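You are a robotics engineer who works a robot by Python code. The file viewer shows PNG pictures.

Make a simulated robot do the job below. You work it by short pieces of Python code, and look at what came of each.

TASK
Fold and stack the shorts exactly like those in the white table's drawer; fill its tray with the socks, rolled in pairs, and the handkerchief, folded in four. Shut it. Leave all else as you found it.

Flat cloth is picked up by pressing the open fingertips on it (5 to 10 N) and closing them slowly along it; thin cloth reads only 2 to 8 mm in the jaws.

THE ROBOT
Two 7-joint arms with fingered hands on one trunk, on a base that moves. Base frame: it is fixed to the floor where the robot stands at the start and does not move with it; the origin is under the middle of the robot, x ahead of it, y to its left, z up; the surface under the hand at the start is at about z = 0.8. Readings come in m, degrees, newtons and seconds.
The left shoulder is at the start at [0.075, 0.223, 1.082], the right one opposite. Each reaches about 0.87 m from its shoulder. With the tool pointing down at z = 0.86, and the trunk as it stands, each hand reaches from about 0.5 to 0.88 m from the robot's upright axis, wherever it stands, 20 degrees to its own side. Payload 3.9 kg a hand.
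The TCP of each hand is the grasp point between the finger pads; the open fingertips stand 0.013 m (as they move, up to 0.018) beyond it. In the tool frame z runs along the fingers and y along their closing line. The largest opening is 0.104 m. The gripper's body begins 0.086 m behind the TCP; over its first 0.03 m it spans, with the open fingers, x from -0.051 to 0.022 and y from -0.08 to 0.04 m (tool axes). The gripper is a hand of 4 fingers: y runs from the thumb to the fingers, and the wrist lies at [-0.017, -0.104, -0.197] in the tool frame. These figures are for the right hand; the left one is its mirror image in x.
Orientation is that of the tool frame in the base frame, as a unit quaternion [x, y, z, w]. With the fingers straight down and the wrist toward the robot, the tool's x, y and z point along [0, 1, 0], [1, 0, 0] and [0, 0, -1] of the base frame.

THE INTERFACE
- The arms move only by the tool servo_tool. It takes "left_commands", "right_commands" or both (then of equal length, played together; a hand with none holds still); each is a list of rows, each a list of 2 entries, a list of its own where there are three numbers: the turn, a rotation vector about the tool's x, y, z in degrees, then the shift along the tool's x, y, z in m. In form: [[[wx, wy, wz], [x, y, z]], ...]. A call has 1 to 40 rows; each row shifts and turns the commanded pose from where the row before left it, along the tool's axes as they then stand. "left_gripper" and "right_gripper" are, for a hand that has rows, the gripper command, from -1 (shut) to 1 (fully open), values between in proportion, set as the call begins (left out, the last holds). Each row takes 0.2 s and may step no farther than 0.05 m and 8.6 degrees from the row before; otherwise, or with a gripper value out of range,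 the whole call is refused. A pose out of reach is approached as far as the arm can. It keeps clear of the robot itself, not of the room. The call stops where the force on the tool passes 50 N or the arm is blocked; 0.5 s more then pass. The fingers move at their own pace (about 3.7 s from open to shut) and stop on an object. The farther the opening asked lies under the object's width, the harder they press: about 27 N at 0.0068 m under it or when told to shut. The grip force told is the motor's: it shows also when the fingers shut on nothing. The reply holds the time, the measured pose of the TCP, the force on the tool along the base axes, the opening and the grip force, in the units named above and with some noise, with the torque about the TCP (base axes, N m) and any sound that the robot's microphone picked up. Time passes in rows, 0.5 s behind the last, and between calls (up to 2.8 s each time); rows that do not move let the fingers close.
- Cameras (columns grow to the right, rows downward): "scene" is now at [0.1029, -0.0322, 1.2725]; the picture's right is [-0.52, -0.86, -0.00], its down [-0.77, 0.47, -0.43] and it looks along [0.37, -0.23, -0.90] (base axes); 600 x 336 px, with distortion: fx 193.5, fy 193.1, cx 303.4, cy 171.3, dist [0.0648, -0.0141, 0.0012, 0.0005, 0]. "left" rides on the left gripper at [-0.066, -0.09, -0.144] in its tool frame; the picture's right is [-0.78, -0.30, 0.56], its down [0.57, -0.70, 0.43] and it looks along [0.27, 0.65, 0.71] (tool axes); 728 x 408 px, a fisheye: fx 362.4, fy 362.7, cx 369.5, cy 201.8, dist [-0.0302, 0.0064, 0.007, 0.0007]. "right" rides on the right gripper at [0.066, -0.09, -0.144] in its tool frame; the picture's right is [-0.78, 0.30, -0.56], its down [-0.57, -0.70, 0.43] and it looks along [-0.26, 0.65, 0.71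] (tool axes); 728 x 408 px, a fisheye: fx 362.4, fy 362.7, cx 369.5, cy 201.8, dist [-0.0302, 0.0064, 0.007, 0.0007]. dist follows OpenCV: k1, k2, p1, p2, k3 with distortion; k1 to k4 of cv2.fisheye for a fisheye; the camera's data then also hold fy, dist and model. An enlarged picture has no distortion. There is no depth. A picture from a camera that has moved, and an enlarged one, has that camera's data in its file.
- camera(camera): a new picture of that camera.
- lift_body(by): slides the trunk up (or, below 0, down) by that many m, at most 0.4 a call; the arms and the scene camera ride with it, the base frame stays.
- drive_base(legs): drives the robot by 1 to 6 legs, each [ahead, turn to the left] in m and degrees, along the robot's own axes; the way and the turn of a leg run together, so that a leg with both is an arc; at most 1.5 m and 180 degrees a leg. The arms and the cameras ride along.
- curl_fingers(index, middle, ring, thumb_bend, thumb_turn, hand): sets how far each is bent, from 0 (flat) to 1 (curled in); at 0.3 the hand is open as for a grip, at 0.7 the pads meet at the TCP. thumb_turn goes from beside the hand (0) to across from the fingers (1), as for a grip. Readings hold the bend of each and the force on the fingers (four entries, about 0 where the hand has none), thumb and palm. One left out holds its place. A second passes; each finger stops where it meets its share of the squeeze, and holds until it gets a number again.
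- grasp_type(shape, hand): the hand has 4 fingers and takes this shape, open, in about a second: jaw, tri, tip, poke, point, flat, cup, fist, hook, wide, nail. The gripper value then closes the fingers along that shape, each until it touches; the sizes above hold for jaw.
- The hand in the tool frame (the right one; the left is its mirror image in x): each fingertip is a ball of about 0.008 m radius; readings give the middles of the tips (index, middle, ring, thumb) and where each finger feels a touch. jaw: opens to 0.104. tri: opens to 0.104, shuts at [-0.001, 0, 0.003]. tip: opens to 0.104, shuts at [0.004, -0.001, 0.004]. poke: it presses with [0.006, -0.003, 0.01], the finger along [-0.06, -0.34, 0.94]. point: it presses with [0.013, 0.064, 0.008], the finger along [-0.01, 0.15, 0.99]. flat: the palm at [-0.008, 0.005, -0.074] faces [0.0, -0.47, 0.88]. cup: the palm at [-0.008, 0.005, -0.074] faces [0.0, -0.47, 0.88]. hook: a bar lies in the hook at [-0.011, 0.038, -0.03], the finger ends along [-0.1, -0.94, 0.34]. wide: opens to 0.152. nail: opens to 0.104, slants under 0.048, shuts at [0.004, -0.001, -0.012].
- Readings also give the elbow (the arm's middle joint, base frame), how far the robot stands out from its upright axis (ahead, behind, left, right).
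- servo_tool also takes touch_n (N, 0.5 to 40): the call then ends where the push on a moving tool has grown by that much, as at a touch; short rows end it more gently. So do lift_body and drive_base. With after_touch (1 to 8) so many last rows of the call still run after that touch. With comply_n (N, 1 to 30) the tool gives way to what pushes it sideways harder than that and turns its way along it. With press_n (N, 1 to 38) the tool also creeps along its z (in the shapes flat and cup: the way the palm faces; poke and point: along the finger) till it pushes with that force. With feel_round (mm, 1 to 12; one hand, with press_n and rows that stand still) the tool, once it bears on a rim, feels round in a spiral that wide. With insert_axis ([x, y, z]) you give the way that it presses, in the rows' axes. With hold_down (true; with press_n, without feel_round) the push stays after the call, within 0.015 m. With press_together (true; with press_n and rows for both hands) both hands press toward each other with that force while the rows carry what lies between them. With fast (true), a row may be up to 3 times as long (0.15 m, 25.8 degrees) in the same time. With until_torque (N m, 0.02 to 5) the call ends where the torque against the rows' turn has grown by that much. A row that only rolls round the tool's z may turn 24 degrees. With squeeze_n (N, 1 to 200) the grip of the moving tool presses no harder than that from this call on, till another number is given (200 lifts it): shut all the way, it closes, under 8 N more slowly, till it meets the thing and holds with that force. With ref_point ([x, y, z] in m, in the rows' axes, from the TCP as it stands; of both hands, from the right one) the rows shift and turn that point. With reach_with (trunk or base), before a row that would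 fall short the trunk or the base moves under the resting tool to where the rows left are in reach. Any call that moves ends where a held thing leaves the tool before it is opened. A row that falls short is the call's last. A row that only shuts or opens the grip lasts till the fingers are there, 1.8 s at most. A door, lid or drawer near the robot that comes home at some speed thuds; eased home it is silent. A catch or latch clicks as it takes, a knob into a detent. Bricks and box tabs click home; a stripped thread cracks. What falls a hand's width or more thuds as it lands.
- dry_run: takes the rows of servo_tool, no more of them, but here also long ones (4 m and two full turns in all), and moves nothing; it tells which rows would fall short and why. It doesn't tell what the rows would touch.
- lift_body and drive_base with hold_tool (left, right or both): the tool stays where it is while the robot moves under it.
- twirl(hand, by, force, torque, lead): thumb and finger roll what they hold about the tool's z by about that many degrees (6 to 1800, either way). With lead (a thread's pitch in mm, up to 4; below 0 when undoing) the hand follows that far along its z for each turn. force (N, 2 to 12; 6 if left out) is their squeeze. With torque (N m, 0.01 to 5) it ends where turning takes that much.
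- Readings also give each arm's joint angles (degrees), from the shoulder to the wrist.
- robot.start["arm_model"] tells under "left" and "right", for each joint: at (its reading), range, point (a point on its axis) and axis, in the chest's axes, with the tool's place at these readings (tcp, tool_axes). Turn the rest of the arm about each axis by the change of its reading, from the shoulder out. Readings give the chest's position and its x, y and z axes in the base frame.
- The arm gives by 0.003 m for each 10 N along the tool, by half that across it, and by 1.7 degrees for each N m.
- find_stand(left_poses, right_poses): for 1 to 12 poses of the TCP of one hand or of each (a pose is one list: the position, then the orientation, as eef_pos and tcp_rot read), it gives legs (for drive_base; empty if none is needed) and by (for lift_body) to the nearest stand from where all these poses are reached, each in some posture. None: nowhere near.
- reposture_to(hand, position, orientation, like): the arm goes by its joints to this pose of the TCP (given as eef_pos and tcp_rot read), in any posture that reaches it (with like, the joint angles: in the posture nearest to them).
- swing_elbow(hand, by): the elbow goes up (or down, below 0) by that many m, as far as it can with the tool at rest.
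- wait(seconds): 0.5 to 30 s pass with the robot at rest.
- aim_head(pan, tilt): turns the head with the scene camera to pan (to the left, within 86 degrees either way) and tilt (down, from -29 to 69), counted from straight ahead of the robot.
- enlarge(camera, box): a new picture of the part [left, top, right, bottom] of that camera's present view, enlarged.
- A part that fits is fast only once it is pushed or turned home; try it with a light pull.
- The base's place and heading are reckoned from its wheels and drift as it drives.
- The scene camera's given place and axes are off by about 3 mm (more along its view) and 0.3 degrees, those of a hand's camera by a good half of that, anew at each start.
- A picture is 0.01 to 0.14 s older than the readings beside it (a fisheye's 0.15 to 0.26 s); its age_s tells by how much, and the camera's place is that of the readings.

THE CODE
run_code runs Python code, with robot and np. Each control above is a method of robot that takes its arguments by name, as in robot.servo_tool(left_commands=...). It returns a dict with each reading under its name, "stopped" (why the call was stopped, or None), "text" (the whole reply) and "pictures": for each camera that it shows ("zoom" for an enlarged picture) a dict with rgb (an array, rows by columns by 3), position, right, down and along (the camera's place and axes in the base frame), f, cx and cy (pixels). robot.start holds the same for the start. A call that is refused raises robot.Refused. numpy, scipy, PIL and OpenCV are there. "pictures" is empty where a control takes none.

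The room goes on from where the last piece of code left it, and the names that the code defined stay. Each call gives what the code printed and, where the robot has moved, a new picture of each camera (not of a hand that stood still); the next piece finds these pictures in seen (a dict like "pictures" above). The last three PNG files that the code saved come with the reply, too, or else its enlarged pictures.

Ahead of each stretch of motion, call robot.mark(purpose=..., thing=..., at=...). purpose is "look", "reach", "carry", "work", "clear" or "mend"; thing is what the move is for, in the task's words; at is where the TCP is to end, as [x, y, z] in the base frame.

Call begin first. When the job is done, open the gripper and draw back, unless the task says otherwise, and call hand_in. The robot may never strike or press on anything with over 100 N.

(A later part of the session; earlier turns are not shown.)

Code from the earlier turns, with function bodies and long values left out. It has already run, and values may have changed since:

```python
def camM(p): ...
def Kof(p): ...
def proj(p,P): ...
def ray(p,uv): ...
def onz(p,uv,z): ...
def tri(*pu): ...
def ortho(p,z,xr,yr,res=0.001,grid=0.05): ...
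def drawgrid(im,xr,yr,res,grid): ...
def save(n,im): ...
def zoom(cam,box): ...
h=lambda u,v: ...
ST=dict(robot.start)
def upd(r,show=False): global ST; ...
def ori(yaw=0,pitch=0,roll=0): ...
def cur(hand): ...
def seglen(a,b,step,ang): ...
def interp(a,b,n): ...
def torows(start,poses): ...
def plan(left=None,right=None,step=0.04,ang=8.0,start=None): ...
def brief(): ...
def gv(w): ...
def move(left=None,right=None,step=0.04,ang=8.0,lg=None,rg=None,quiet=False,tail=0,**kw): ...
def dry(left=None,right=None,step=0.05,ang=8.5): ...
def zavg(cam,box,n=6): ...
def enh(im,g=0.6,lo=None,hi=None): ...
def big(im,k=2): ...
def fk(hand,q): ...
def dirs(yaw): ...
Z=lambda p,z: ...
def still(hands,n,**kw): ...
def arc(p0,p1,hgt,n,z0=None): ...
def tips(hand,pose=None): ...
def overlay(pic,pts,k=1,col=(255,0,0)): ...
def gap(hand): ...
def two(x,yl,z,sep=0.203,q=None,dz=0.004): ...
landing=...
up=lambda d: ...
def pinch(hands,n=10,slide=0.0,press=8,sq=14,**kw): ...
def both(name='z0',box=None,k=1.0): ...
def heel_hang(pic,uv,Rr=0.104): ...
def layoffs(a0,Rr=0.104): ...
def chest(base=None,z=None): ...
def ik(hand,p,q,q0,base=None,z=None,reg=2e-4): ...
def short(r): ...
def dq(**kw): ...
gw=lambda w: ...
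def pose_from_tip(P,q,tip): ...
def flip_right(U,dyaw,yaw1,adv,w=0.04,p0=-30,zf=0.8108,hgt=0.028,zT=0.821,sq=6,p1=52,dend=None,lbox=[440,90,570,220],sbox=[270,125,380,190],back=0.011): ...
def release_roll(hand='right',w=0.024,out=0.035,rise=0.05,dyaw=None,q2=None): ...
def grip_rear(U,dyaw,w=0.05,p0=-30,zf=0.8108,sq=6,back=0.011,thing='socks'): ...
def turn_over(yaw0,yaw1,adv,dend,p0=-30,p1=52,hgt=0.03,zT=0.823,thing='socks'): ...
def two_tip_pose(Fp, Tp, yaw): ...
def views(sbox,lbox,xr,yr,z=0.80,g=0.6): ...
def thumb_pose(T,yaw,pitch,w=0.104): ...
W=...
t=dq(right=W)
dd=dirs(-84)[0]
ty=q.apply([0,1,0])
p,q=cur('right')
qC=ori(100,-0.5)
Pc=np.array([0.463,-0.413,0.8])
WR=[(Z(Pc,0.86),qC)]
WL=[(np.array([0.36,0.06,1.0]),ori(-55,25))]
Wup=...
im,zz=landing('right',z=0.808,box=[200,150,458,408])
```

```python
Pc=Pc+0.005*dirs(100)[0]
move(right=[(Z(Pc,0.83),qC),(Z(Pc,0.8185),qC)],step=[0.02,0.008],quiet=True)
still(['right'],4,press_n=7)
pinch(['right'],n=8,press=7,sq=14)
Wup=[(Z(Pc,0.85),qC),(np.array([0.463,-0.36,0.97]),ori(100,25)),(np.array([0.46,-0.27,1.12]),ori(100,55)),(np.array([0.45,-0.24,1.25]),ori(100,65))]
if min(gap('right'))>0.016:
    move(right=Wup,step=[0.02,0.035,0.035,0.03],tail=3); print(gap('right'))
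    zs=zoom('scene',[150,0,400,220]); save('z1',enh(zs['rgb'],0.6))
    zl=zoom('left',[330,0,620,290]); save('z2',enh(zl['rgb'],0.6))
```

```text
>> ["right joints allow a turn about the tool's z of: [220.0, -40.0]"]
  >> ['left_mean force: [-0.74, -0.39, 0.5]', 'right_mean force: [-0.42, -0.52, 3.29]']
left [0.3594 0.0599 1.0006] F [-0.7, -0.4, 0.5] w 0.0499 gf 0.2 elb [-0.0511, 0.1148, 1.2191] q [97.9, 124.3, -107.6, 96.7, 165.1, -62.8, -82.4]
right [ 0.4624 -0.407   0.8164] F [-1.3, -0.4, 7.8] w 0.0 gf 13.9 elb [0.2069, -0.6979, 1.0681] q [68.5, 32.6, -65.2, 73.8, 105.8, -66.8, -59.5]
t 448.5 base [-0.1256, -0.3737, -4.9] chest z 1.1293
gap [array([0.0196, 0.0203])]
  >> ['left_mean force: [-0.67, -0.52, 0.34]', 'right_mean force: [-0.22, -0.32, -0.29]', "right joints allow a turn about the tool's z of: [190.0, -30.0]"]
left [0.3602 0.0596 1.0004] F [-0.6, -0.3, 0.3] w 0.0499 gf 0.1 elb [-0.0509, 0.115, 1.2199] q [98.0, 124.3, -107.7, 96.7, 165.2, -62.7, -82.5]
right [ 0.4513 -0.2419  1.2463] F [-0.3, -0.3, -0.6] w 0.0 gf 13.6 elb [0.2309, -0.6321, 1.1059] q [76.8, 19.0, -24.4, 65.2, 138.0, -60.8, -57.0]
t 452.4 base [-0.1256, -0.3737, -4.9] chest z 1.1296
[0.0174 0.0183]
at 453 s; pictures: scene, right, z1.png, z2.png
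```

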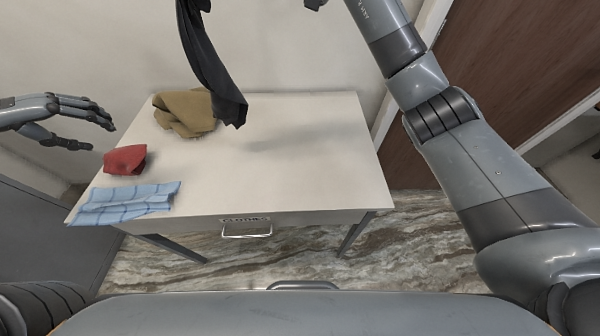

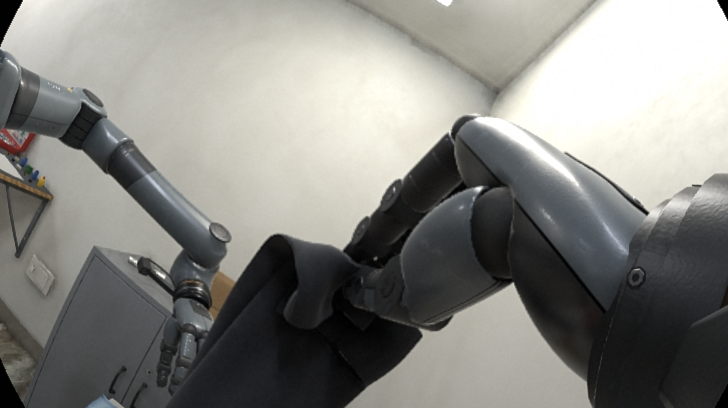

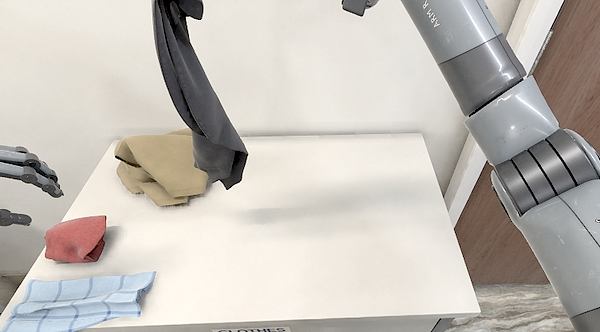

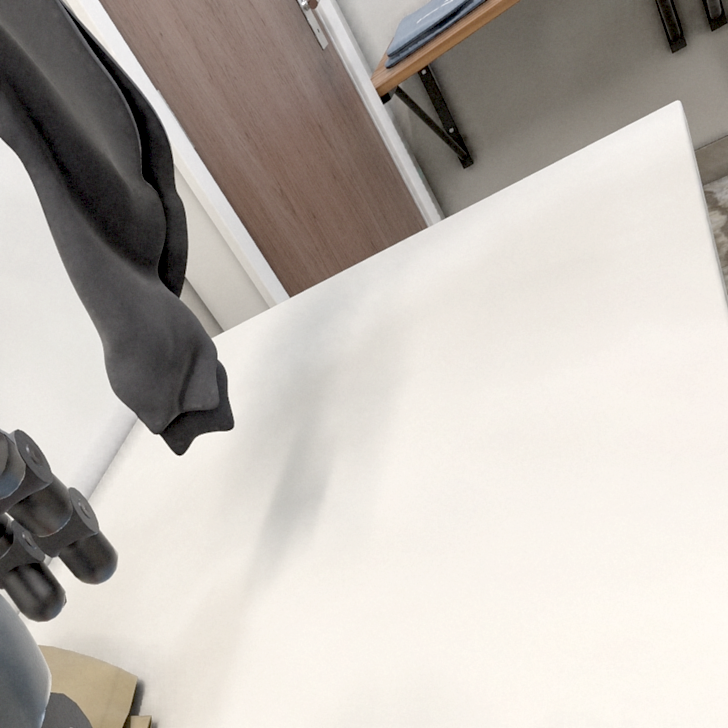

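```python
zs2=zoom('scene',[190,70,280,140]); save('z1',big(enh(zs2['rgb'],0.55)))
zl2=zoom('left',[330,60,490,220]); save('z2',enh(zl2['rgb'],0.55))
print(tri((zs,(228,189)),(zl,(232,429))), tri((zs,(241,181)),(zl,(180,455))))
```

```text
(array([ 0.4633, -0.1961,  0.9141]), [0.0038, 0.0038]) (array([ 0.5177, -0.2096,  0.8965]), [0.0037, 0.0037])
at 456 s; pictures: z1.png, z2.png
```

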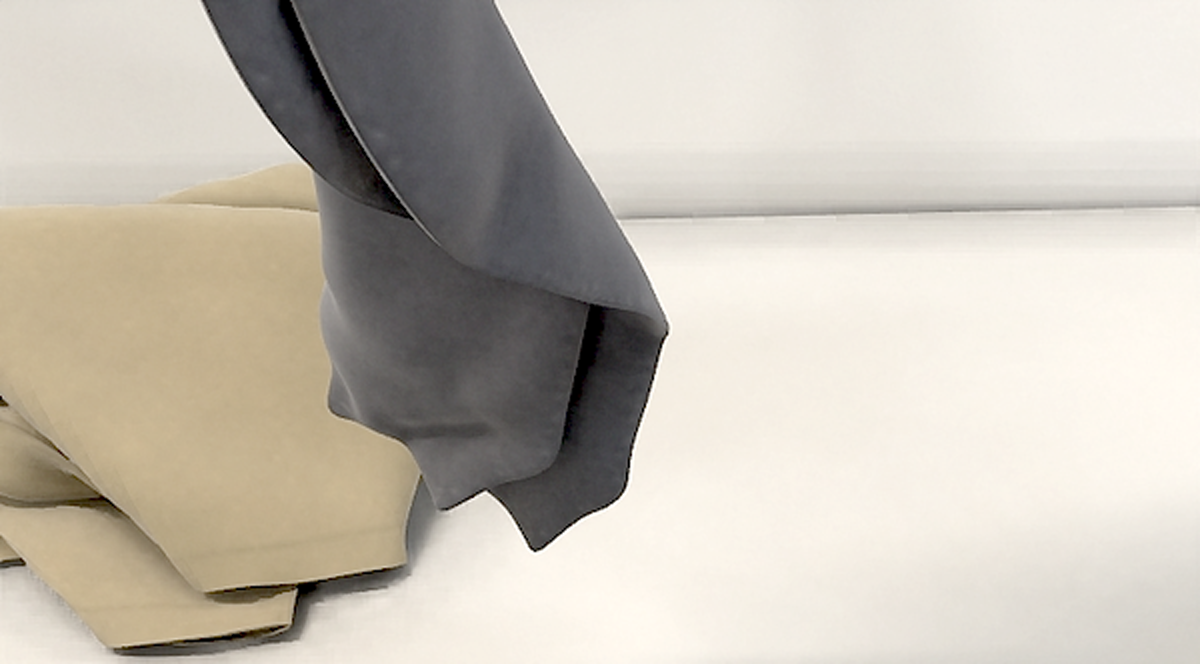

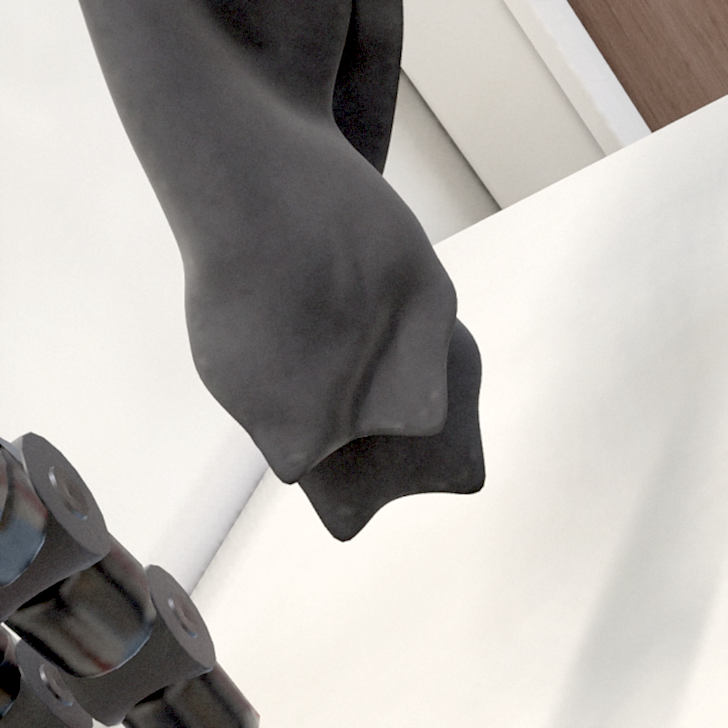

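```python
for nm,a,b in [('low far',(535,548),(345,540)),('low near',(625,490),(483,488)),('up far',(443,508),(290,482)),('up near',(552,467),(442,430)),('up far side',(333,408),(200,375)),('low near side',(667,330),(478,360))]:
    print(nm,tri((zs2,h(*a)),(zl2,b)))
```

```text
low far (array([ 0.5099, -0.1767,  0.897 ]), [0.0161, 0.0161])
low near (array([ 0.5024, -0.2137,  0.8942]), [0.0088, 0.0088])
up far (array([ 0.4944, -0.1587,  0.931 ]), [0.017, 0.017])
up near (array([ 0.4874, -0.199 ,  0.9232]), [0.0047, 0.0047])
up far side (array([ 0.4828, -0.1442,  0.9783]), [0.0149, 0.0149])
low near side (array([ 0.5036, -0.2412,  0.9363]), [0.0248, 0.0248])
at 456 s; pictures: none, as the robot has not moved
```

```python
zs2=zoom('scene',[190,70,280,140]); zl2=zoom('left',[330,60,490,220]); zs3=zoom('scene',[150,0,280,140])
save('z1',big(enh(zs2['rgb'],0.55))); save('z2',np.hstack([enh(zl2['rgb'],0.55),enh(zoom('left',[200,0,480,280])['rgb'],0.55)])); save('z0',big(enh(zs3['rgb'],0.55)))
```

```text
at 456 s; pictures: z1.png, z2.png, z0.png
```

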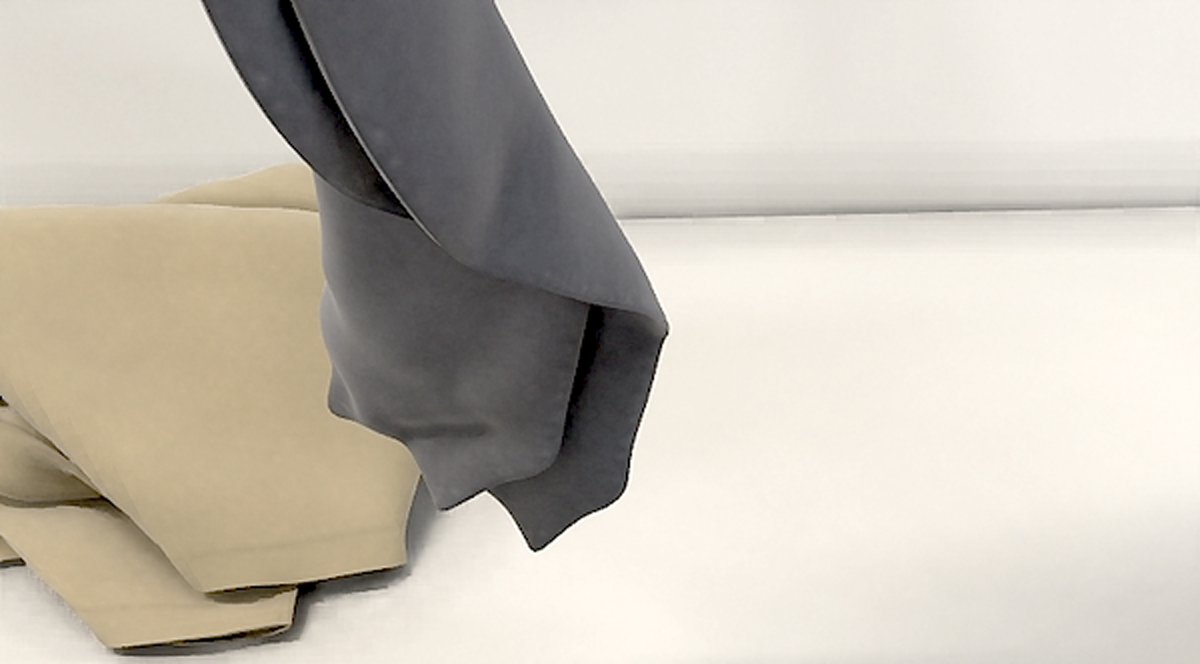

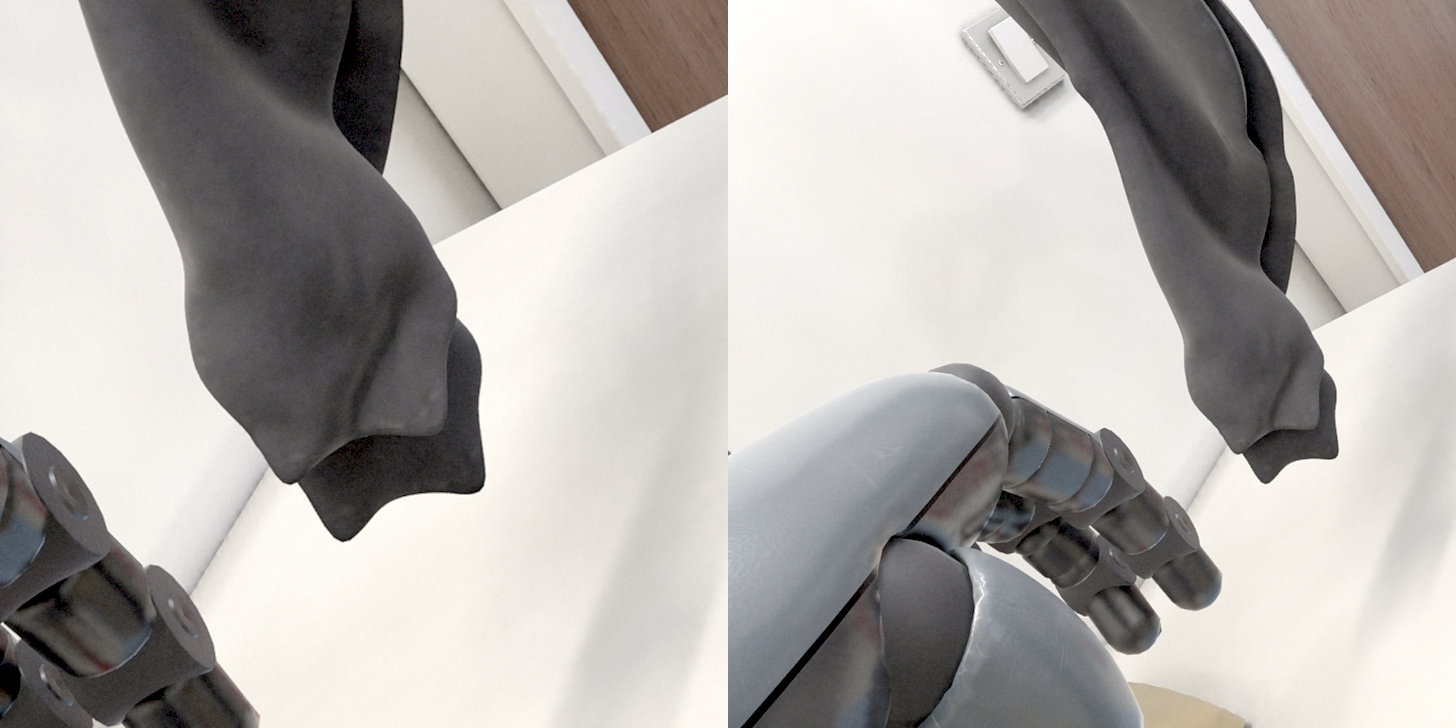

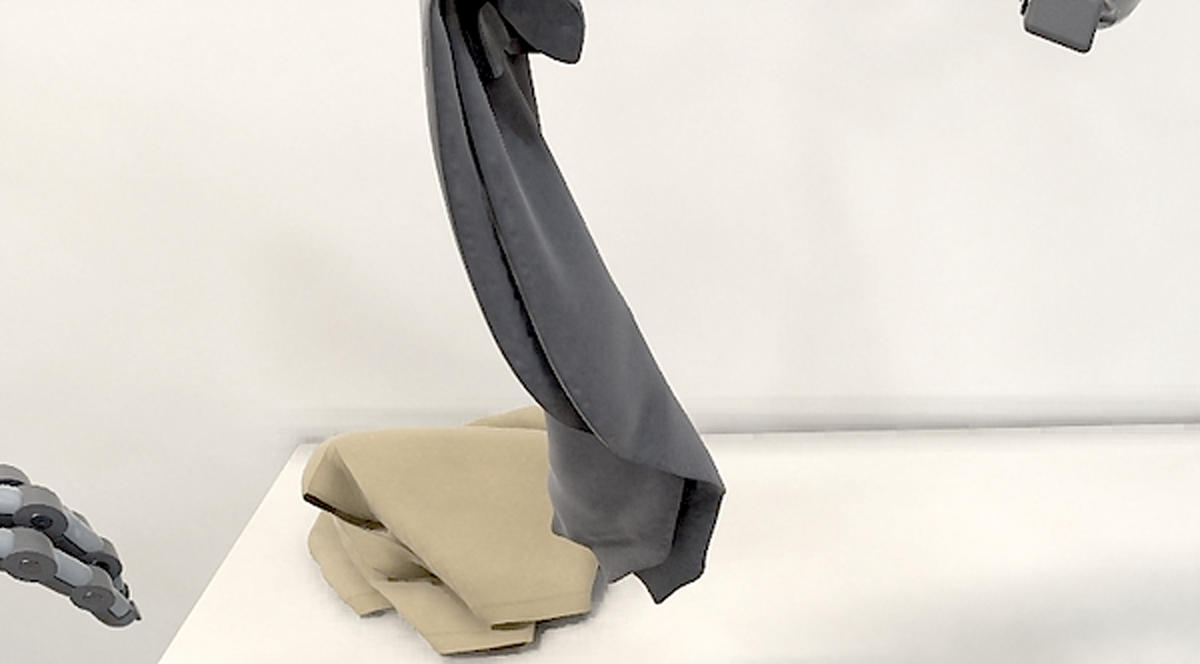

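```python
for nm,a,b in [('low near',(535,548),(483,488)),('up near',(443,508),(442,430)),('up far',(333,408),(290,482)),('low side',(625,490),(478,360)),('up side',(552,467),(455,300))]:
    print(nm,tri((zs2,h(*a)),(zl2,b)))
```

```text
low near (array([ 0.4774, -0.1879,  0.9033]), [0.001, 0.001])
up near (array([ 0.4632, -0.171 ,  0.9345]), [0.0007, 0.0007])
up far (array([ 0.4898, -0.1397,  0.9534]), [0.0011, 0.0011])
low side (array([ 0.4772, -0.2234,  0.9254]), [0.0011, 0.0011])
up side (array([ 0.4612, -0.2096,  0.9509]), [0.0001, 0.0001])
at 456 s; pictures: none, as the robot has not moved
```

```python
W1=[(np.array([0.44,-0.17,1.19]),ori(58,60)),(np.array([0.434,-0.185,1.145]),ori(55,58)),(np.array([0.425,-0.235,1.10]),ori(60,55)),(np.array([0.412,-0.29,1.05]),ori(68,50))]
W2=[(np.array([0.40,-0.38,0.965]),ori(85,40)),(np.array([0.43,-0.46,0.89]),ori(100,25)),(np.array([0.465,-0.535,0.825]),ori(108,8))]
t=dq(right=W1+W2); print(t)
if 'every row is in reach' in t:
    robot.mark(purpose='carry',thing='dark socks',at=[0.465,-0.535,0.825])
    move(right=W1,step=[0.02,0.015,0.018,0.018],ang=5)
    zs2=zoom('scene',[190,50,340,190]); save('z1',big(enh(zs2['rgb'],0.55)))
    save('z2',enh(zoom('left',[330,60,560,290])['rgb'],0.55))
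```

```text
every row is in reach
  >> ["right joints allow a turn about the tool's z of: [30.0, 0.0]"]
left [0.3601 0.0591 1.0007] F [-0.4, -0.2, 0.2] w 0.0499 gf 0.1 elb [-0.052, 0.115, 1.2169] q [100.9, 124.6, -110.0, 96.8, 164.0, -62.9, -81.8]
right [ 0.4104 -0.2912  1.0504] F [-0.9, -0.3, -0.4] w 0.0 gf 13.6 elb [0.164, -0.7819, 1.204] q [90.5, 59.8, -88.1, 120.4, 116.3, 12.9, -19.9]
t 460.7 base [-0.1256, -0.3737, -4.9] chest z 1.1296
at 461 s; pictures: scene, right, z1.png, z2.png
```

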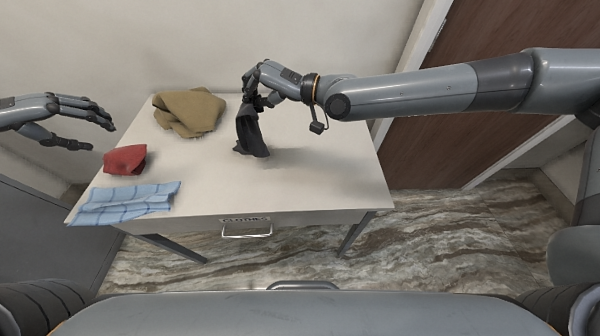

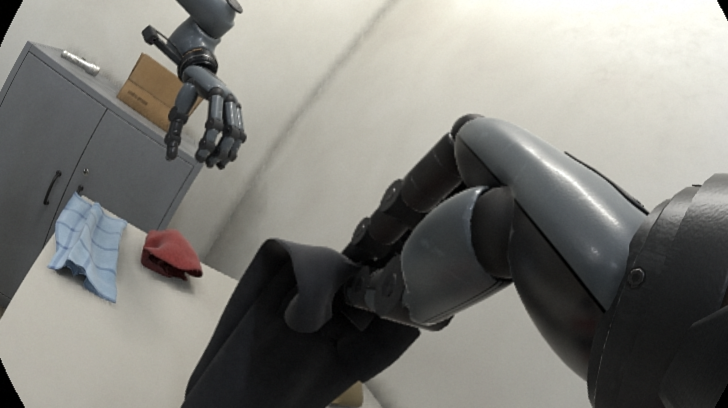

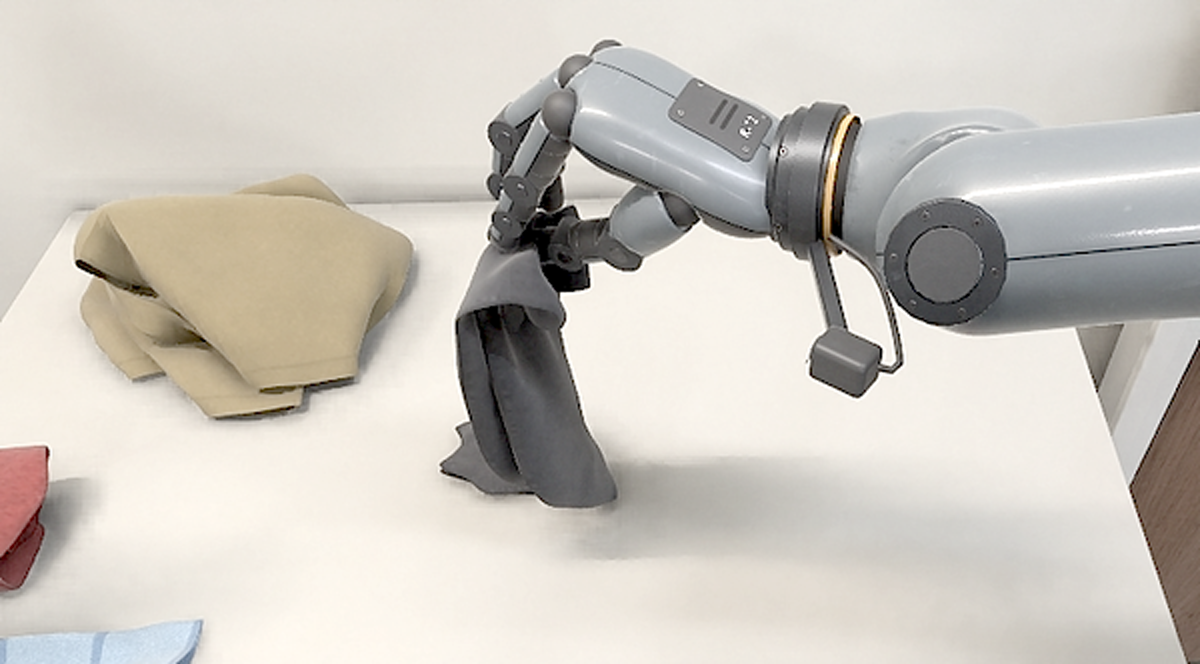

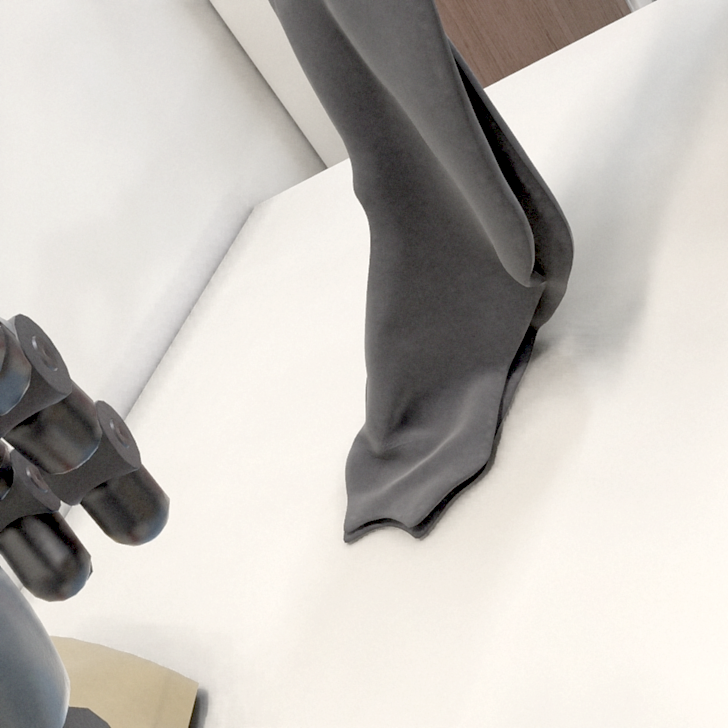

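```python
W2=[(np.array([0.398,-0.37,0.975]),ori(88,40)),(np.array([0.425,-0.455,0.895]),ori(104,25)),(np.array([0.462,-0.535,0.83]),ori(110,10))]
t=dq(right=W2); print(t)
if 'every row is in reach' in t:
    move(right=W2,step=0.018,ang=5)
    zs,zl=views([215,110,375,190],[380,60,580,260],(0.30,0.60),(-0.60,-0.14))
```

```text
every row is in reach
  >> ["right joints allow a turn about the tool's z of: [260.0, -30.0]"]
left [0.3603 0.0595 1.0003] F [-0.6, -0.4, 0.3] w 0.0499 gf 0.0 elb [-0.052, 0.115, 1.2169] q [100.9, 124.6, -110.0, 96.8, 164.0, -62.8, -81.8]
right [ 0.4626 -0.5359  0.8304] F [-0.5, -0.1, -0.3] w 0.0 gf 13.9 elb [0.2109, -0.7159, 1.146] q [87.2, 40.2, -125.5, 50.5, -0.5, 75.2, 56.4]
t 466.5 base [-0.1256, -0.3737, -4.9] chest z 1.1298
at 467 s; pictures: scene, right, z0.png, z1.png, z2.png
```

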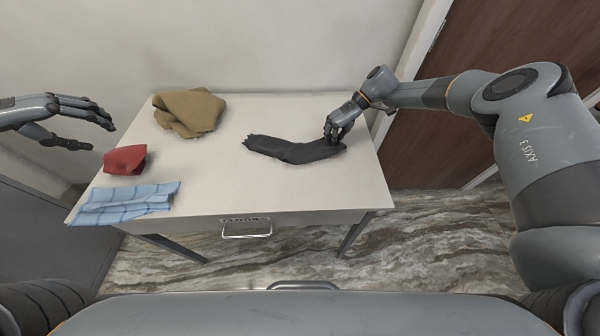

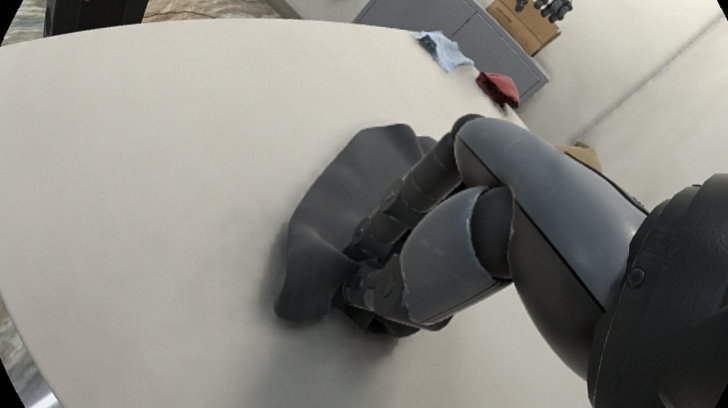

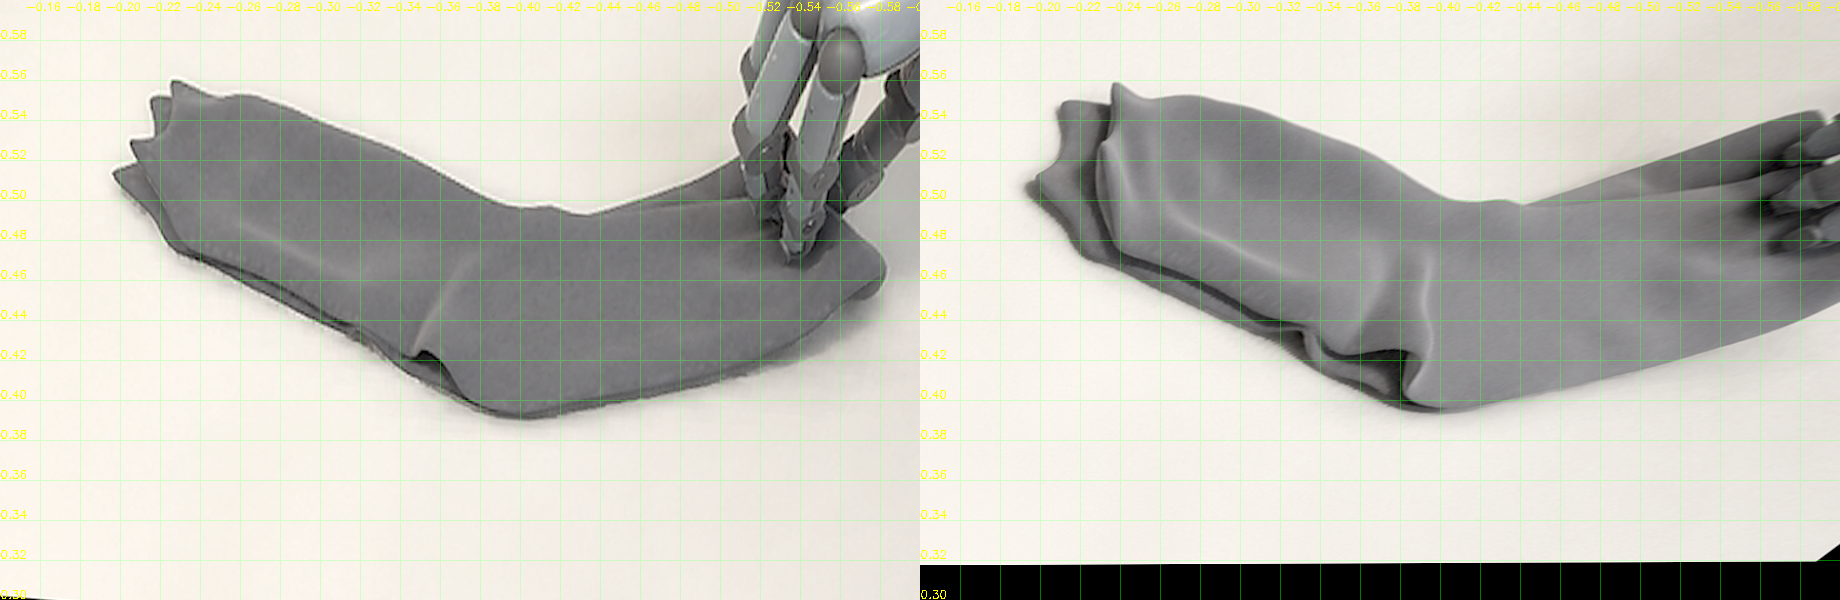

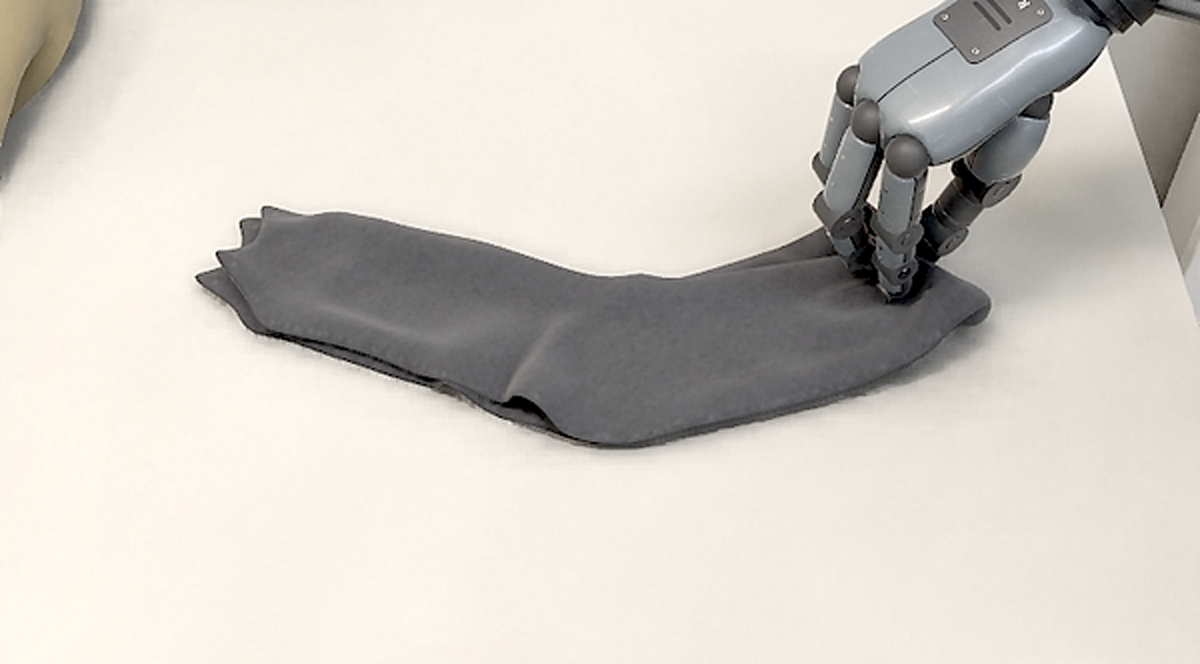

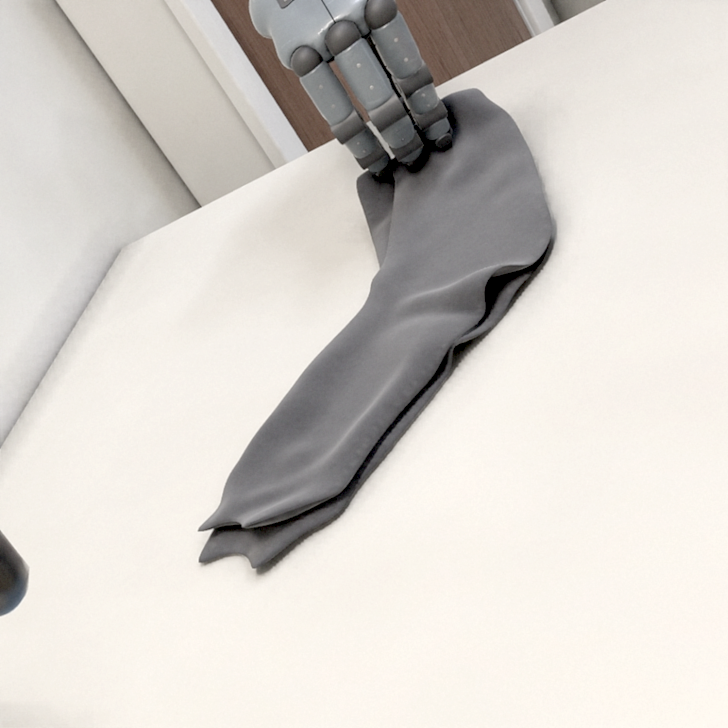

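```python
q=ori(108,-0.5); u=dirs(108)[0]; p,_=cur('right')
p1=Z(p-0.008*u,0.8195)
move(right=[(p1,q)],step=0.006,ang=5,quiet=True)
robot.mark(purpose='clear',thing='dark socks, cuffs',at=[0.47,-0.56,0.87])
move(right=[(Z(p1-0.022*u,0.8185),q)],step=0.0028,rg=gv(0.045),squeeze_n=200,tail=1,quiet=True)
toe=np.array([0.530,-0.208,0.8]); d=dirs(-114)[0]; qT2=ori(66,-0.5)
Pp=toe+0.042*d+0.009*qT2.apply([1,0,0])
W=[(Z(p1-0.022*u,0.865),q),(np.array([0.48,-0.40,0.89]),ori(88,0)),(Z(Pp,0.855),qT2)]
t=dq(right=W); print(t)
if 'every row is in reach' in t:
    robot.mark(purpose='reach',thing='dark socks, toes',at=[float(Pp[0]),float(Pp[1]),0.817])
    move(right=W[:1],step=0.02,quiet=True)
    move(right=W[1:],step=0.04,rg=gv(0.034))
    im,zz=landing('right',z=0.806,box=[200,130,458,388]); save('z0',enh(im,0.55))
    zs=zoom('scene',[215,110,375,190]); save('z1',big(enh(zs['rgb'],0.6)))
```

```text
>> ["right joints allow a turn about the tool's z of: [250.0, -50.0]"]
  >> ["right joints allow a turn about the tool's z of: [260.0, -30.0]"]
every row is in reach
  >> ["right joints allow a turn about the tool's z of: [80.0, -50.0]"]
  >> ["right joints allow a turn about the tool's z of: [30.0, -20.0]"]
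left [0.3599 0.0604 0.9998] F [-0.4, -0.4, 0.1] w 0.0499 gf 0.0 elb [-0.0519, 0.1149, 1.2161] q [100.9, 124.7, -109.9, 96.8, 163.9, -62.9, -81.7]
right [ 0.5038 -0.2411  0.8547] F [-0.8, -0.1, -0.4] w 0.0345 gf 0.1 elb [0.2298, -0.549, 1.182] q [103.6, 9.9, -129.8, 50.4, 0.0, 31.3, 120.7]
t 473.7 base [-0.1256, -0.3737, -4.9] chest z 1.129
at 474 s; pictures: scene, right, z0.png, z1.png
```

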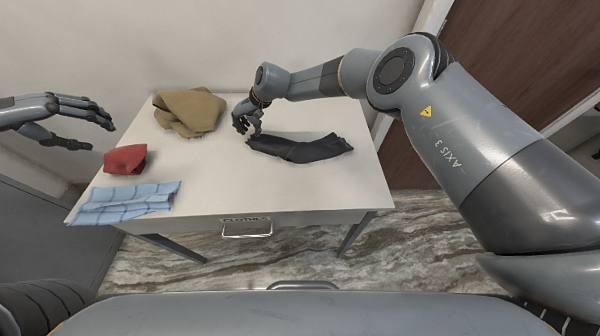

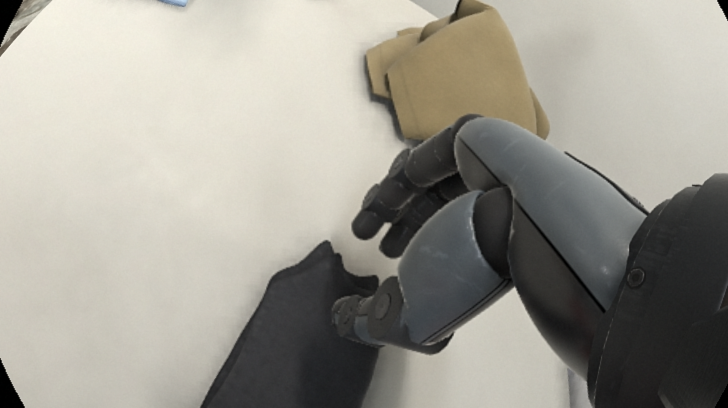

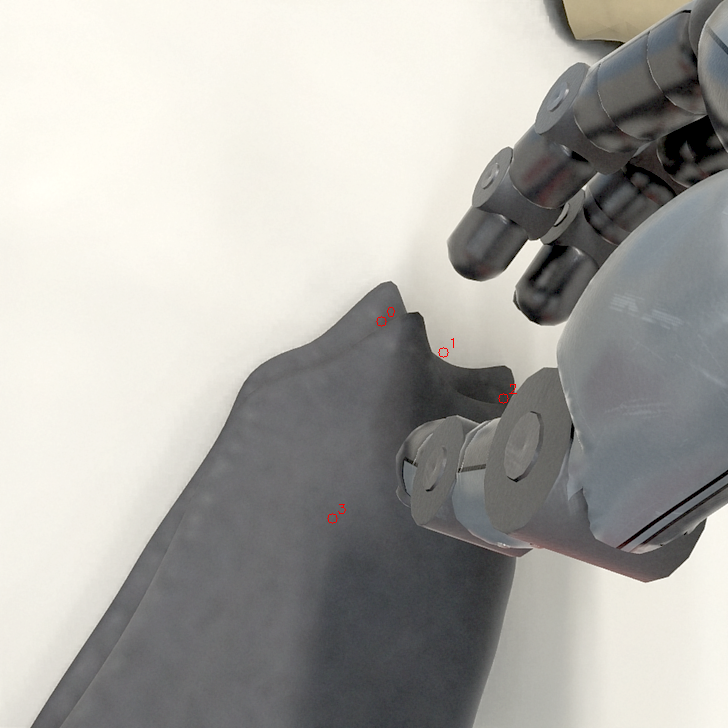

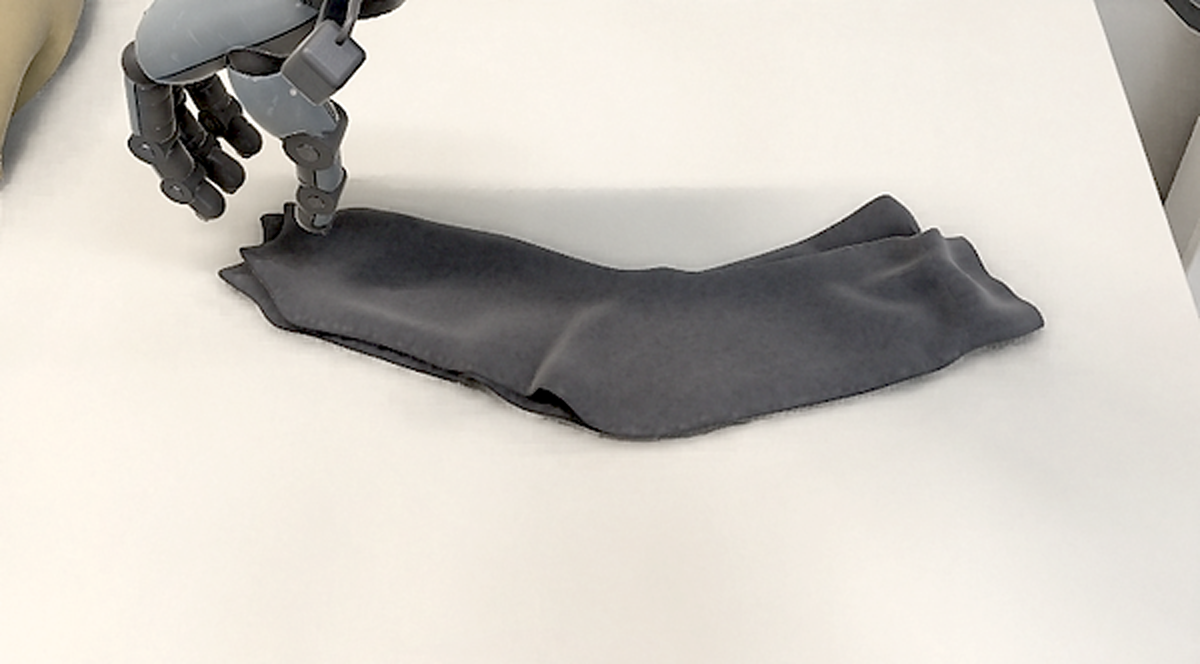

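```python
Pp2=Pp+0.011*d+0.001*qT2.apply([-1,0,0])
W=[]
for i in range(1,11):
    t=i/10; s=(1-np.cos(np.pi*t))/2
    W.append((Z(Pp2+0.088*s*d,0.817+(0.830-0.817)*t+0.042*np.sin(np.pi*t)),ori(66+4*t,-0.5+55*min(1,1.2*t))))
t=dq(right=[(Z(Pp2,0.817),qT2)]+W); print(t)
print(dq(right=[(Z(Pp2,0.817),qT2)]+W+[(Z(Pp2+0.1*d,0.88),ori(66,20)),(Z(Pp2+0.05*d,0.82),ori(66,-35))]))
```

```text
every row is in reach
right hand would fall short: row 19 (row 19: joint 3 at its end (1 is at the shoulder); short by 0.007 m and 5.0 degrees; the last pose is in reach with the trunk moved by -0.1 m; with reach_with the robot looks for a place from w
at 474 s; pictures: scene
```

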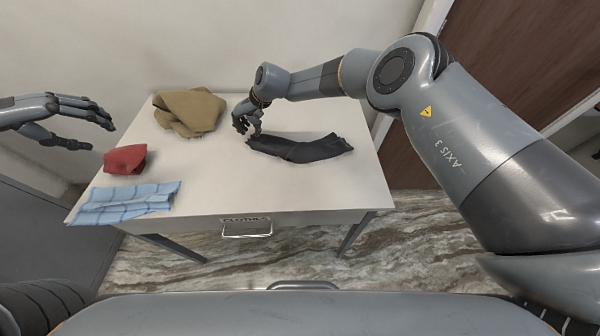

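```python
move(right=[(Z(Pp2,0.832),qT2),(Z(Pp2,0.818),qT2)],step=[0.015,0.008],quiet=True)
still(['right'],4,press_n=7)
pinch(['right'],n=7,press=7,sq=12)
i0=enh(zoom('scene',[225,120,305,170])['rgb'],0.55)
if min(gap('right'))>0.0145:
    robot.mark(purpose='work',thing='dark socks, toes',at=[float(x) for x in W[-1][0]])
    move(right=W,step=0.03,ang=8.5); print(gap('right'))
    save('z1',np.vstack([i0,enh(zoom('scene',[235,120,315,170])['rgb'],0.55)]))
    save('z0',np.hstack([enh(zoom('left',[400,110,520,230])['rgb'],0.55),enh(zoom('right',[220,170,440,390])['rgb'],0.5)]))
else: save('z1',i0)
```

```text
>> ["right joints allow a turn about the tool's z of: [30.0, -20.0]"]
  >> ['left_mean force: [-0.37, -0.17, 0.38]', 'right_mean force: [-0.53, -0.53, 4.83]']
left [0.3593 0.0597 1.0007] F [-0.3, -0.2, 0.4] w 0.0499 gf 0.0 elb [-0.0519, 0.1149, 1.2161] q [100.9, 124.7, -109.9, 96.8, 163.9, -62.9, -81.7]
right [ 0.5021 -0.2533  0.8152] F [-0.8, -0.9, 6.9] w 0.0 gf 12.2 elb [0.2329, -0.557, 1.157] q [98.7, 9.9, -129.3, 50.1, -0.5, 28.0, 117.7]
t 479.3 base [-0.1256, -0.3737, -4.9] chest z 1.1291
gap [array([0.0171, 0.0181])]
STOPPED: stopped in row 10 (right hand): the arm was blocked (forearm on something outside); the commanded pose is now the measured one
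  >> ["right joints allow a turn about the tool's z of: [110.0, -260.0]", 'the right forearm leant on something, up to 48 N', 'hardest press of base, trunk or arm so far: 47 N', 'stops so far: 1', 'stopped in row 10 (right hand): the arm was blocked (forearm on something outside); the commanded pose is now the measured one']
left [0.3577 0.0599 1.0013] F [-0.5, -0.5, 0.4] w 0.0499 gf 0.1 elb [-0.0519, 0.1149, 1.2161] q [100.9, 124.7, -109.8, 96.9, 163.9, -62.9, -81.6]
right [ 0.4704 -0.3315  0.8562] F [-0.6, -0.5, 0.0] w 0.0 gf 12.3 elb [0.1211, -0.726, 0.9451] q [39.6, 31.9, -61.2, 74.7, -5.0, 33.1, 53.0]
t 481.8 base [-0.1259, -0.3737, -5.0] chest z 1.129
[0.0165 0.0176]
at 482 s; hardest press of base, trunk or arm so far: 47 N; pictures: scene, right, z1.png, z0.png
```

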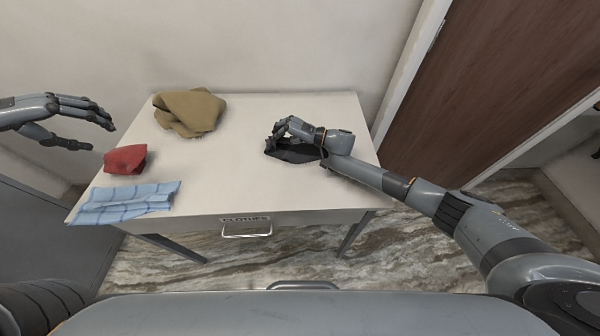

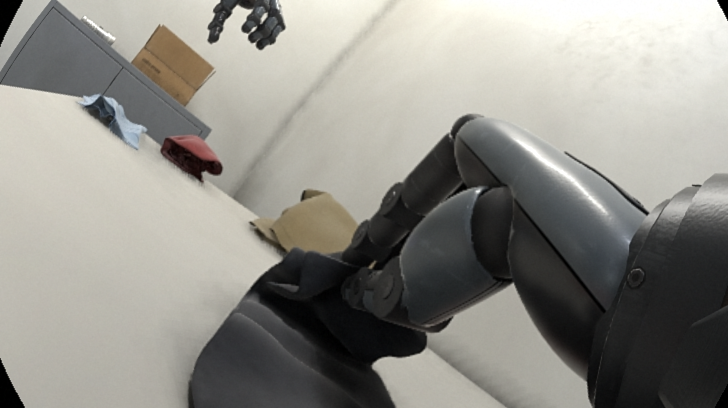

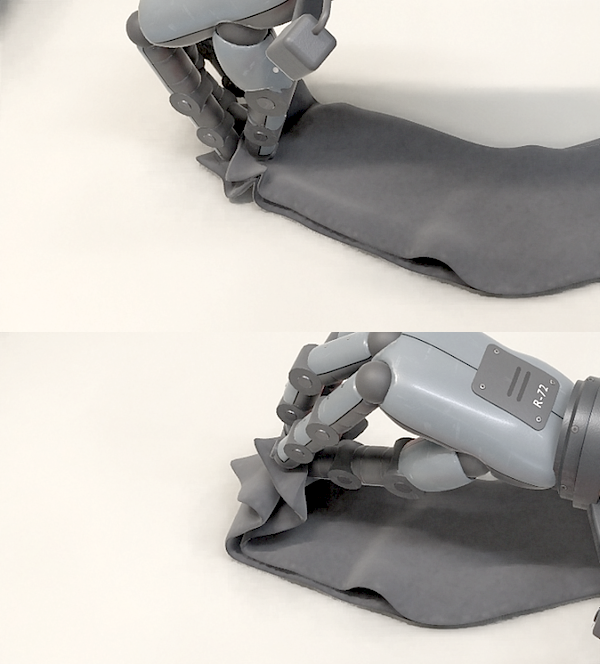

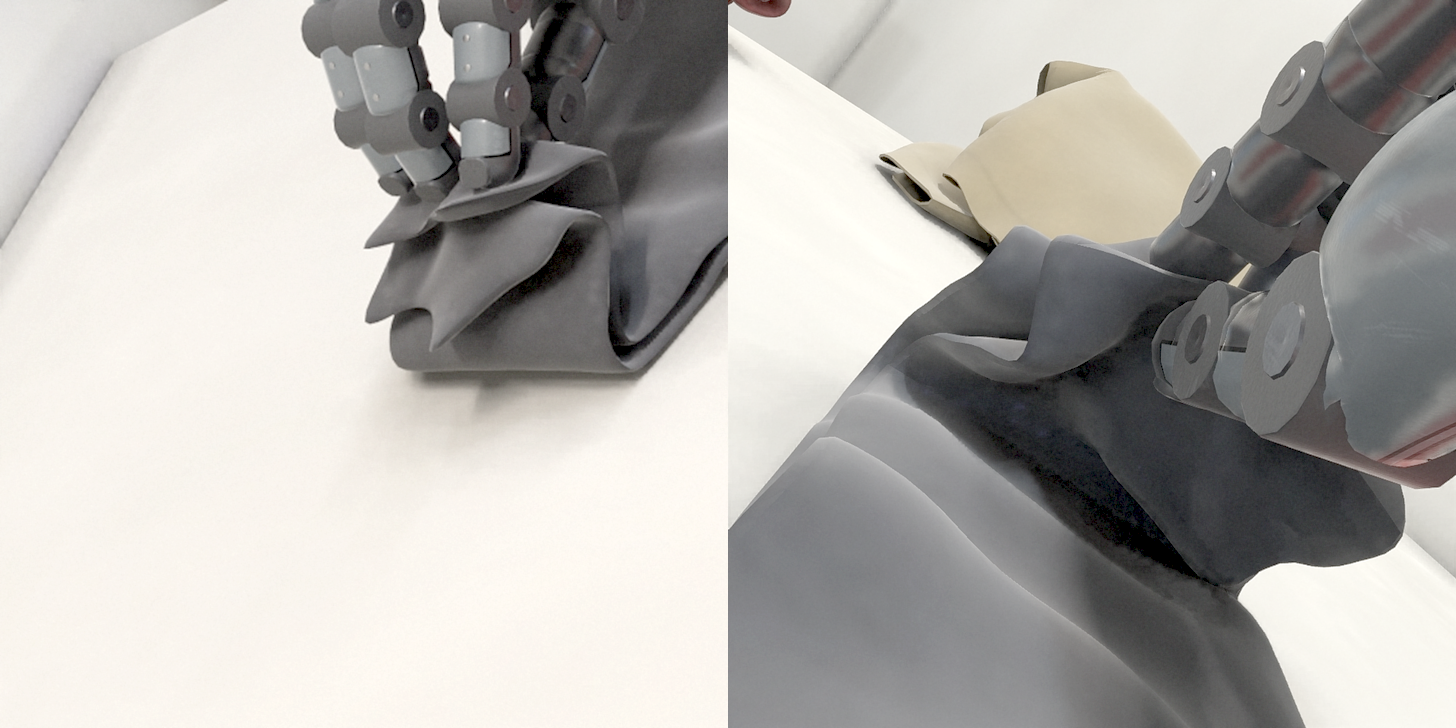

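```python
p,q=cur('right'); print(q.apply([0,0,1]))
robot.mark(purpose='mend',thing='dark socks, toes',at=[0.445,-0.39,0.87])
P1=Z(p+0.012*d,0.831)
move(right=[(p+up(0.003),ori(70,38)),(P1,ori(70,28))],step=0.012,ang=7,quiet=True)
move(right=[(P1+0.004*d,ori(70,27)),(Z(P1+0.05*d,0.829),ori(70,20)),(Z(P1+0.06*d,0.885),ori(70,10))],step=[0.0014,0.01,0.025],rg=gv(0.016),squeeze_n=200)
zs,zl=views([235,115,345,180],[400,90,540,230],(0.36,0.58),(-0.48,-0.22))
```

```text
[ 0.3016  0.7661 -0.5675]
  >> ["right joints allow a turn about the tool's z of: [190.0, -300.0]", 'the right forearm leant on something, up to 15 N', 'hardest press of base, trunk or arm so far: 47 N', 'stops so far: 1']
  >> ["right joints allow a turn about the tool's z of: [90.0, -360.0]", 'hardest press of base, trunk or arm so far: 47 N', 'stops so far: 1']
left [0.3598 0.0599 1.0007] F [-0.4, -0.4, 0.4] w 0.0499 gf 0.0 elb [-0.0519, 0.1149, 1.2161] q [100.9, 124.7, -109.8, 96.9, 163.9, -62.9, -81.6]
right [ 0.4415 -0.3977  0.8846] F [-0.1, -0.3, -0.3] w 0.0159 gf 0.0 elb [0.1841, -0.757, 1.197] q [93.4, 52.9, -111.8, 90.9, -17.3, 22.4, 105.4]
t 486.7 base [-0.1256, -0.3737, -4.9] chest z 1.1294
at 487 s; hardest press of base, trunk or arm so far: 47 N; pictures: scene, right, z0.png, z1.png, z2.png
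```

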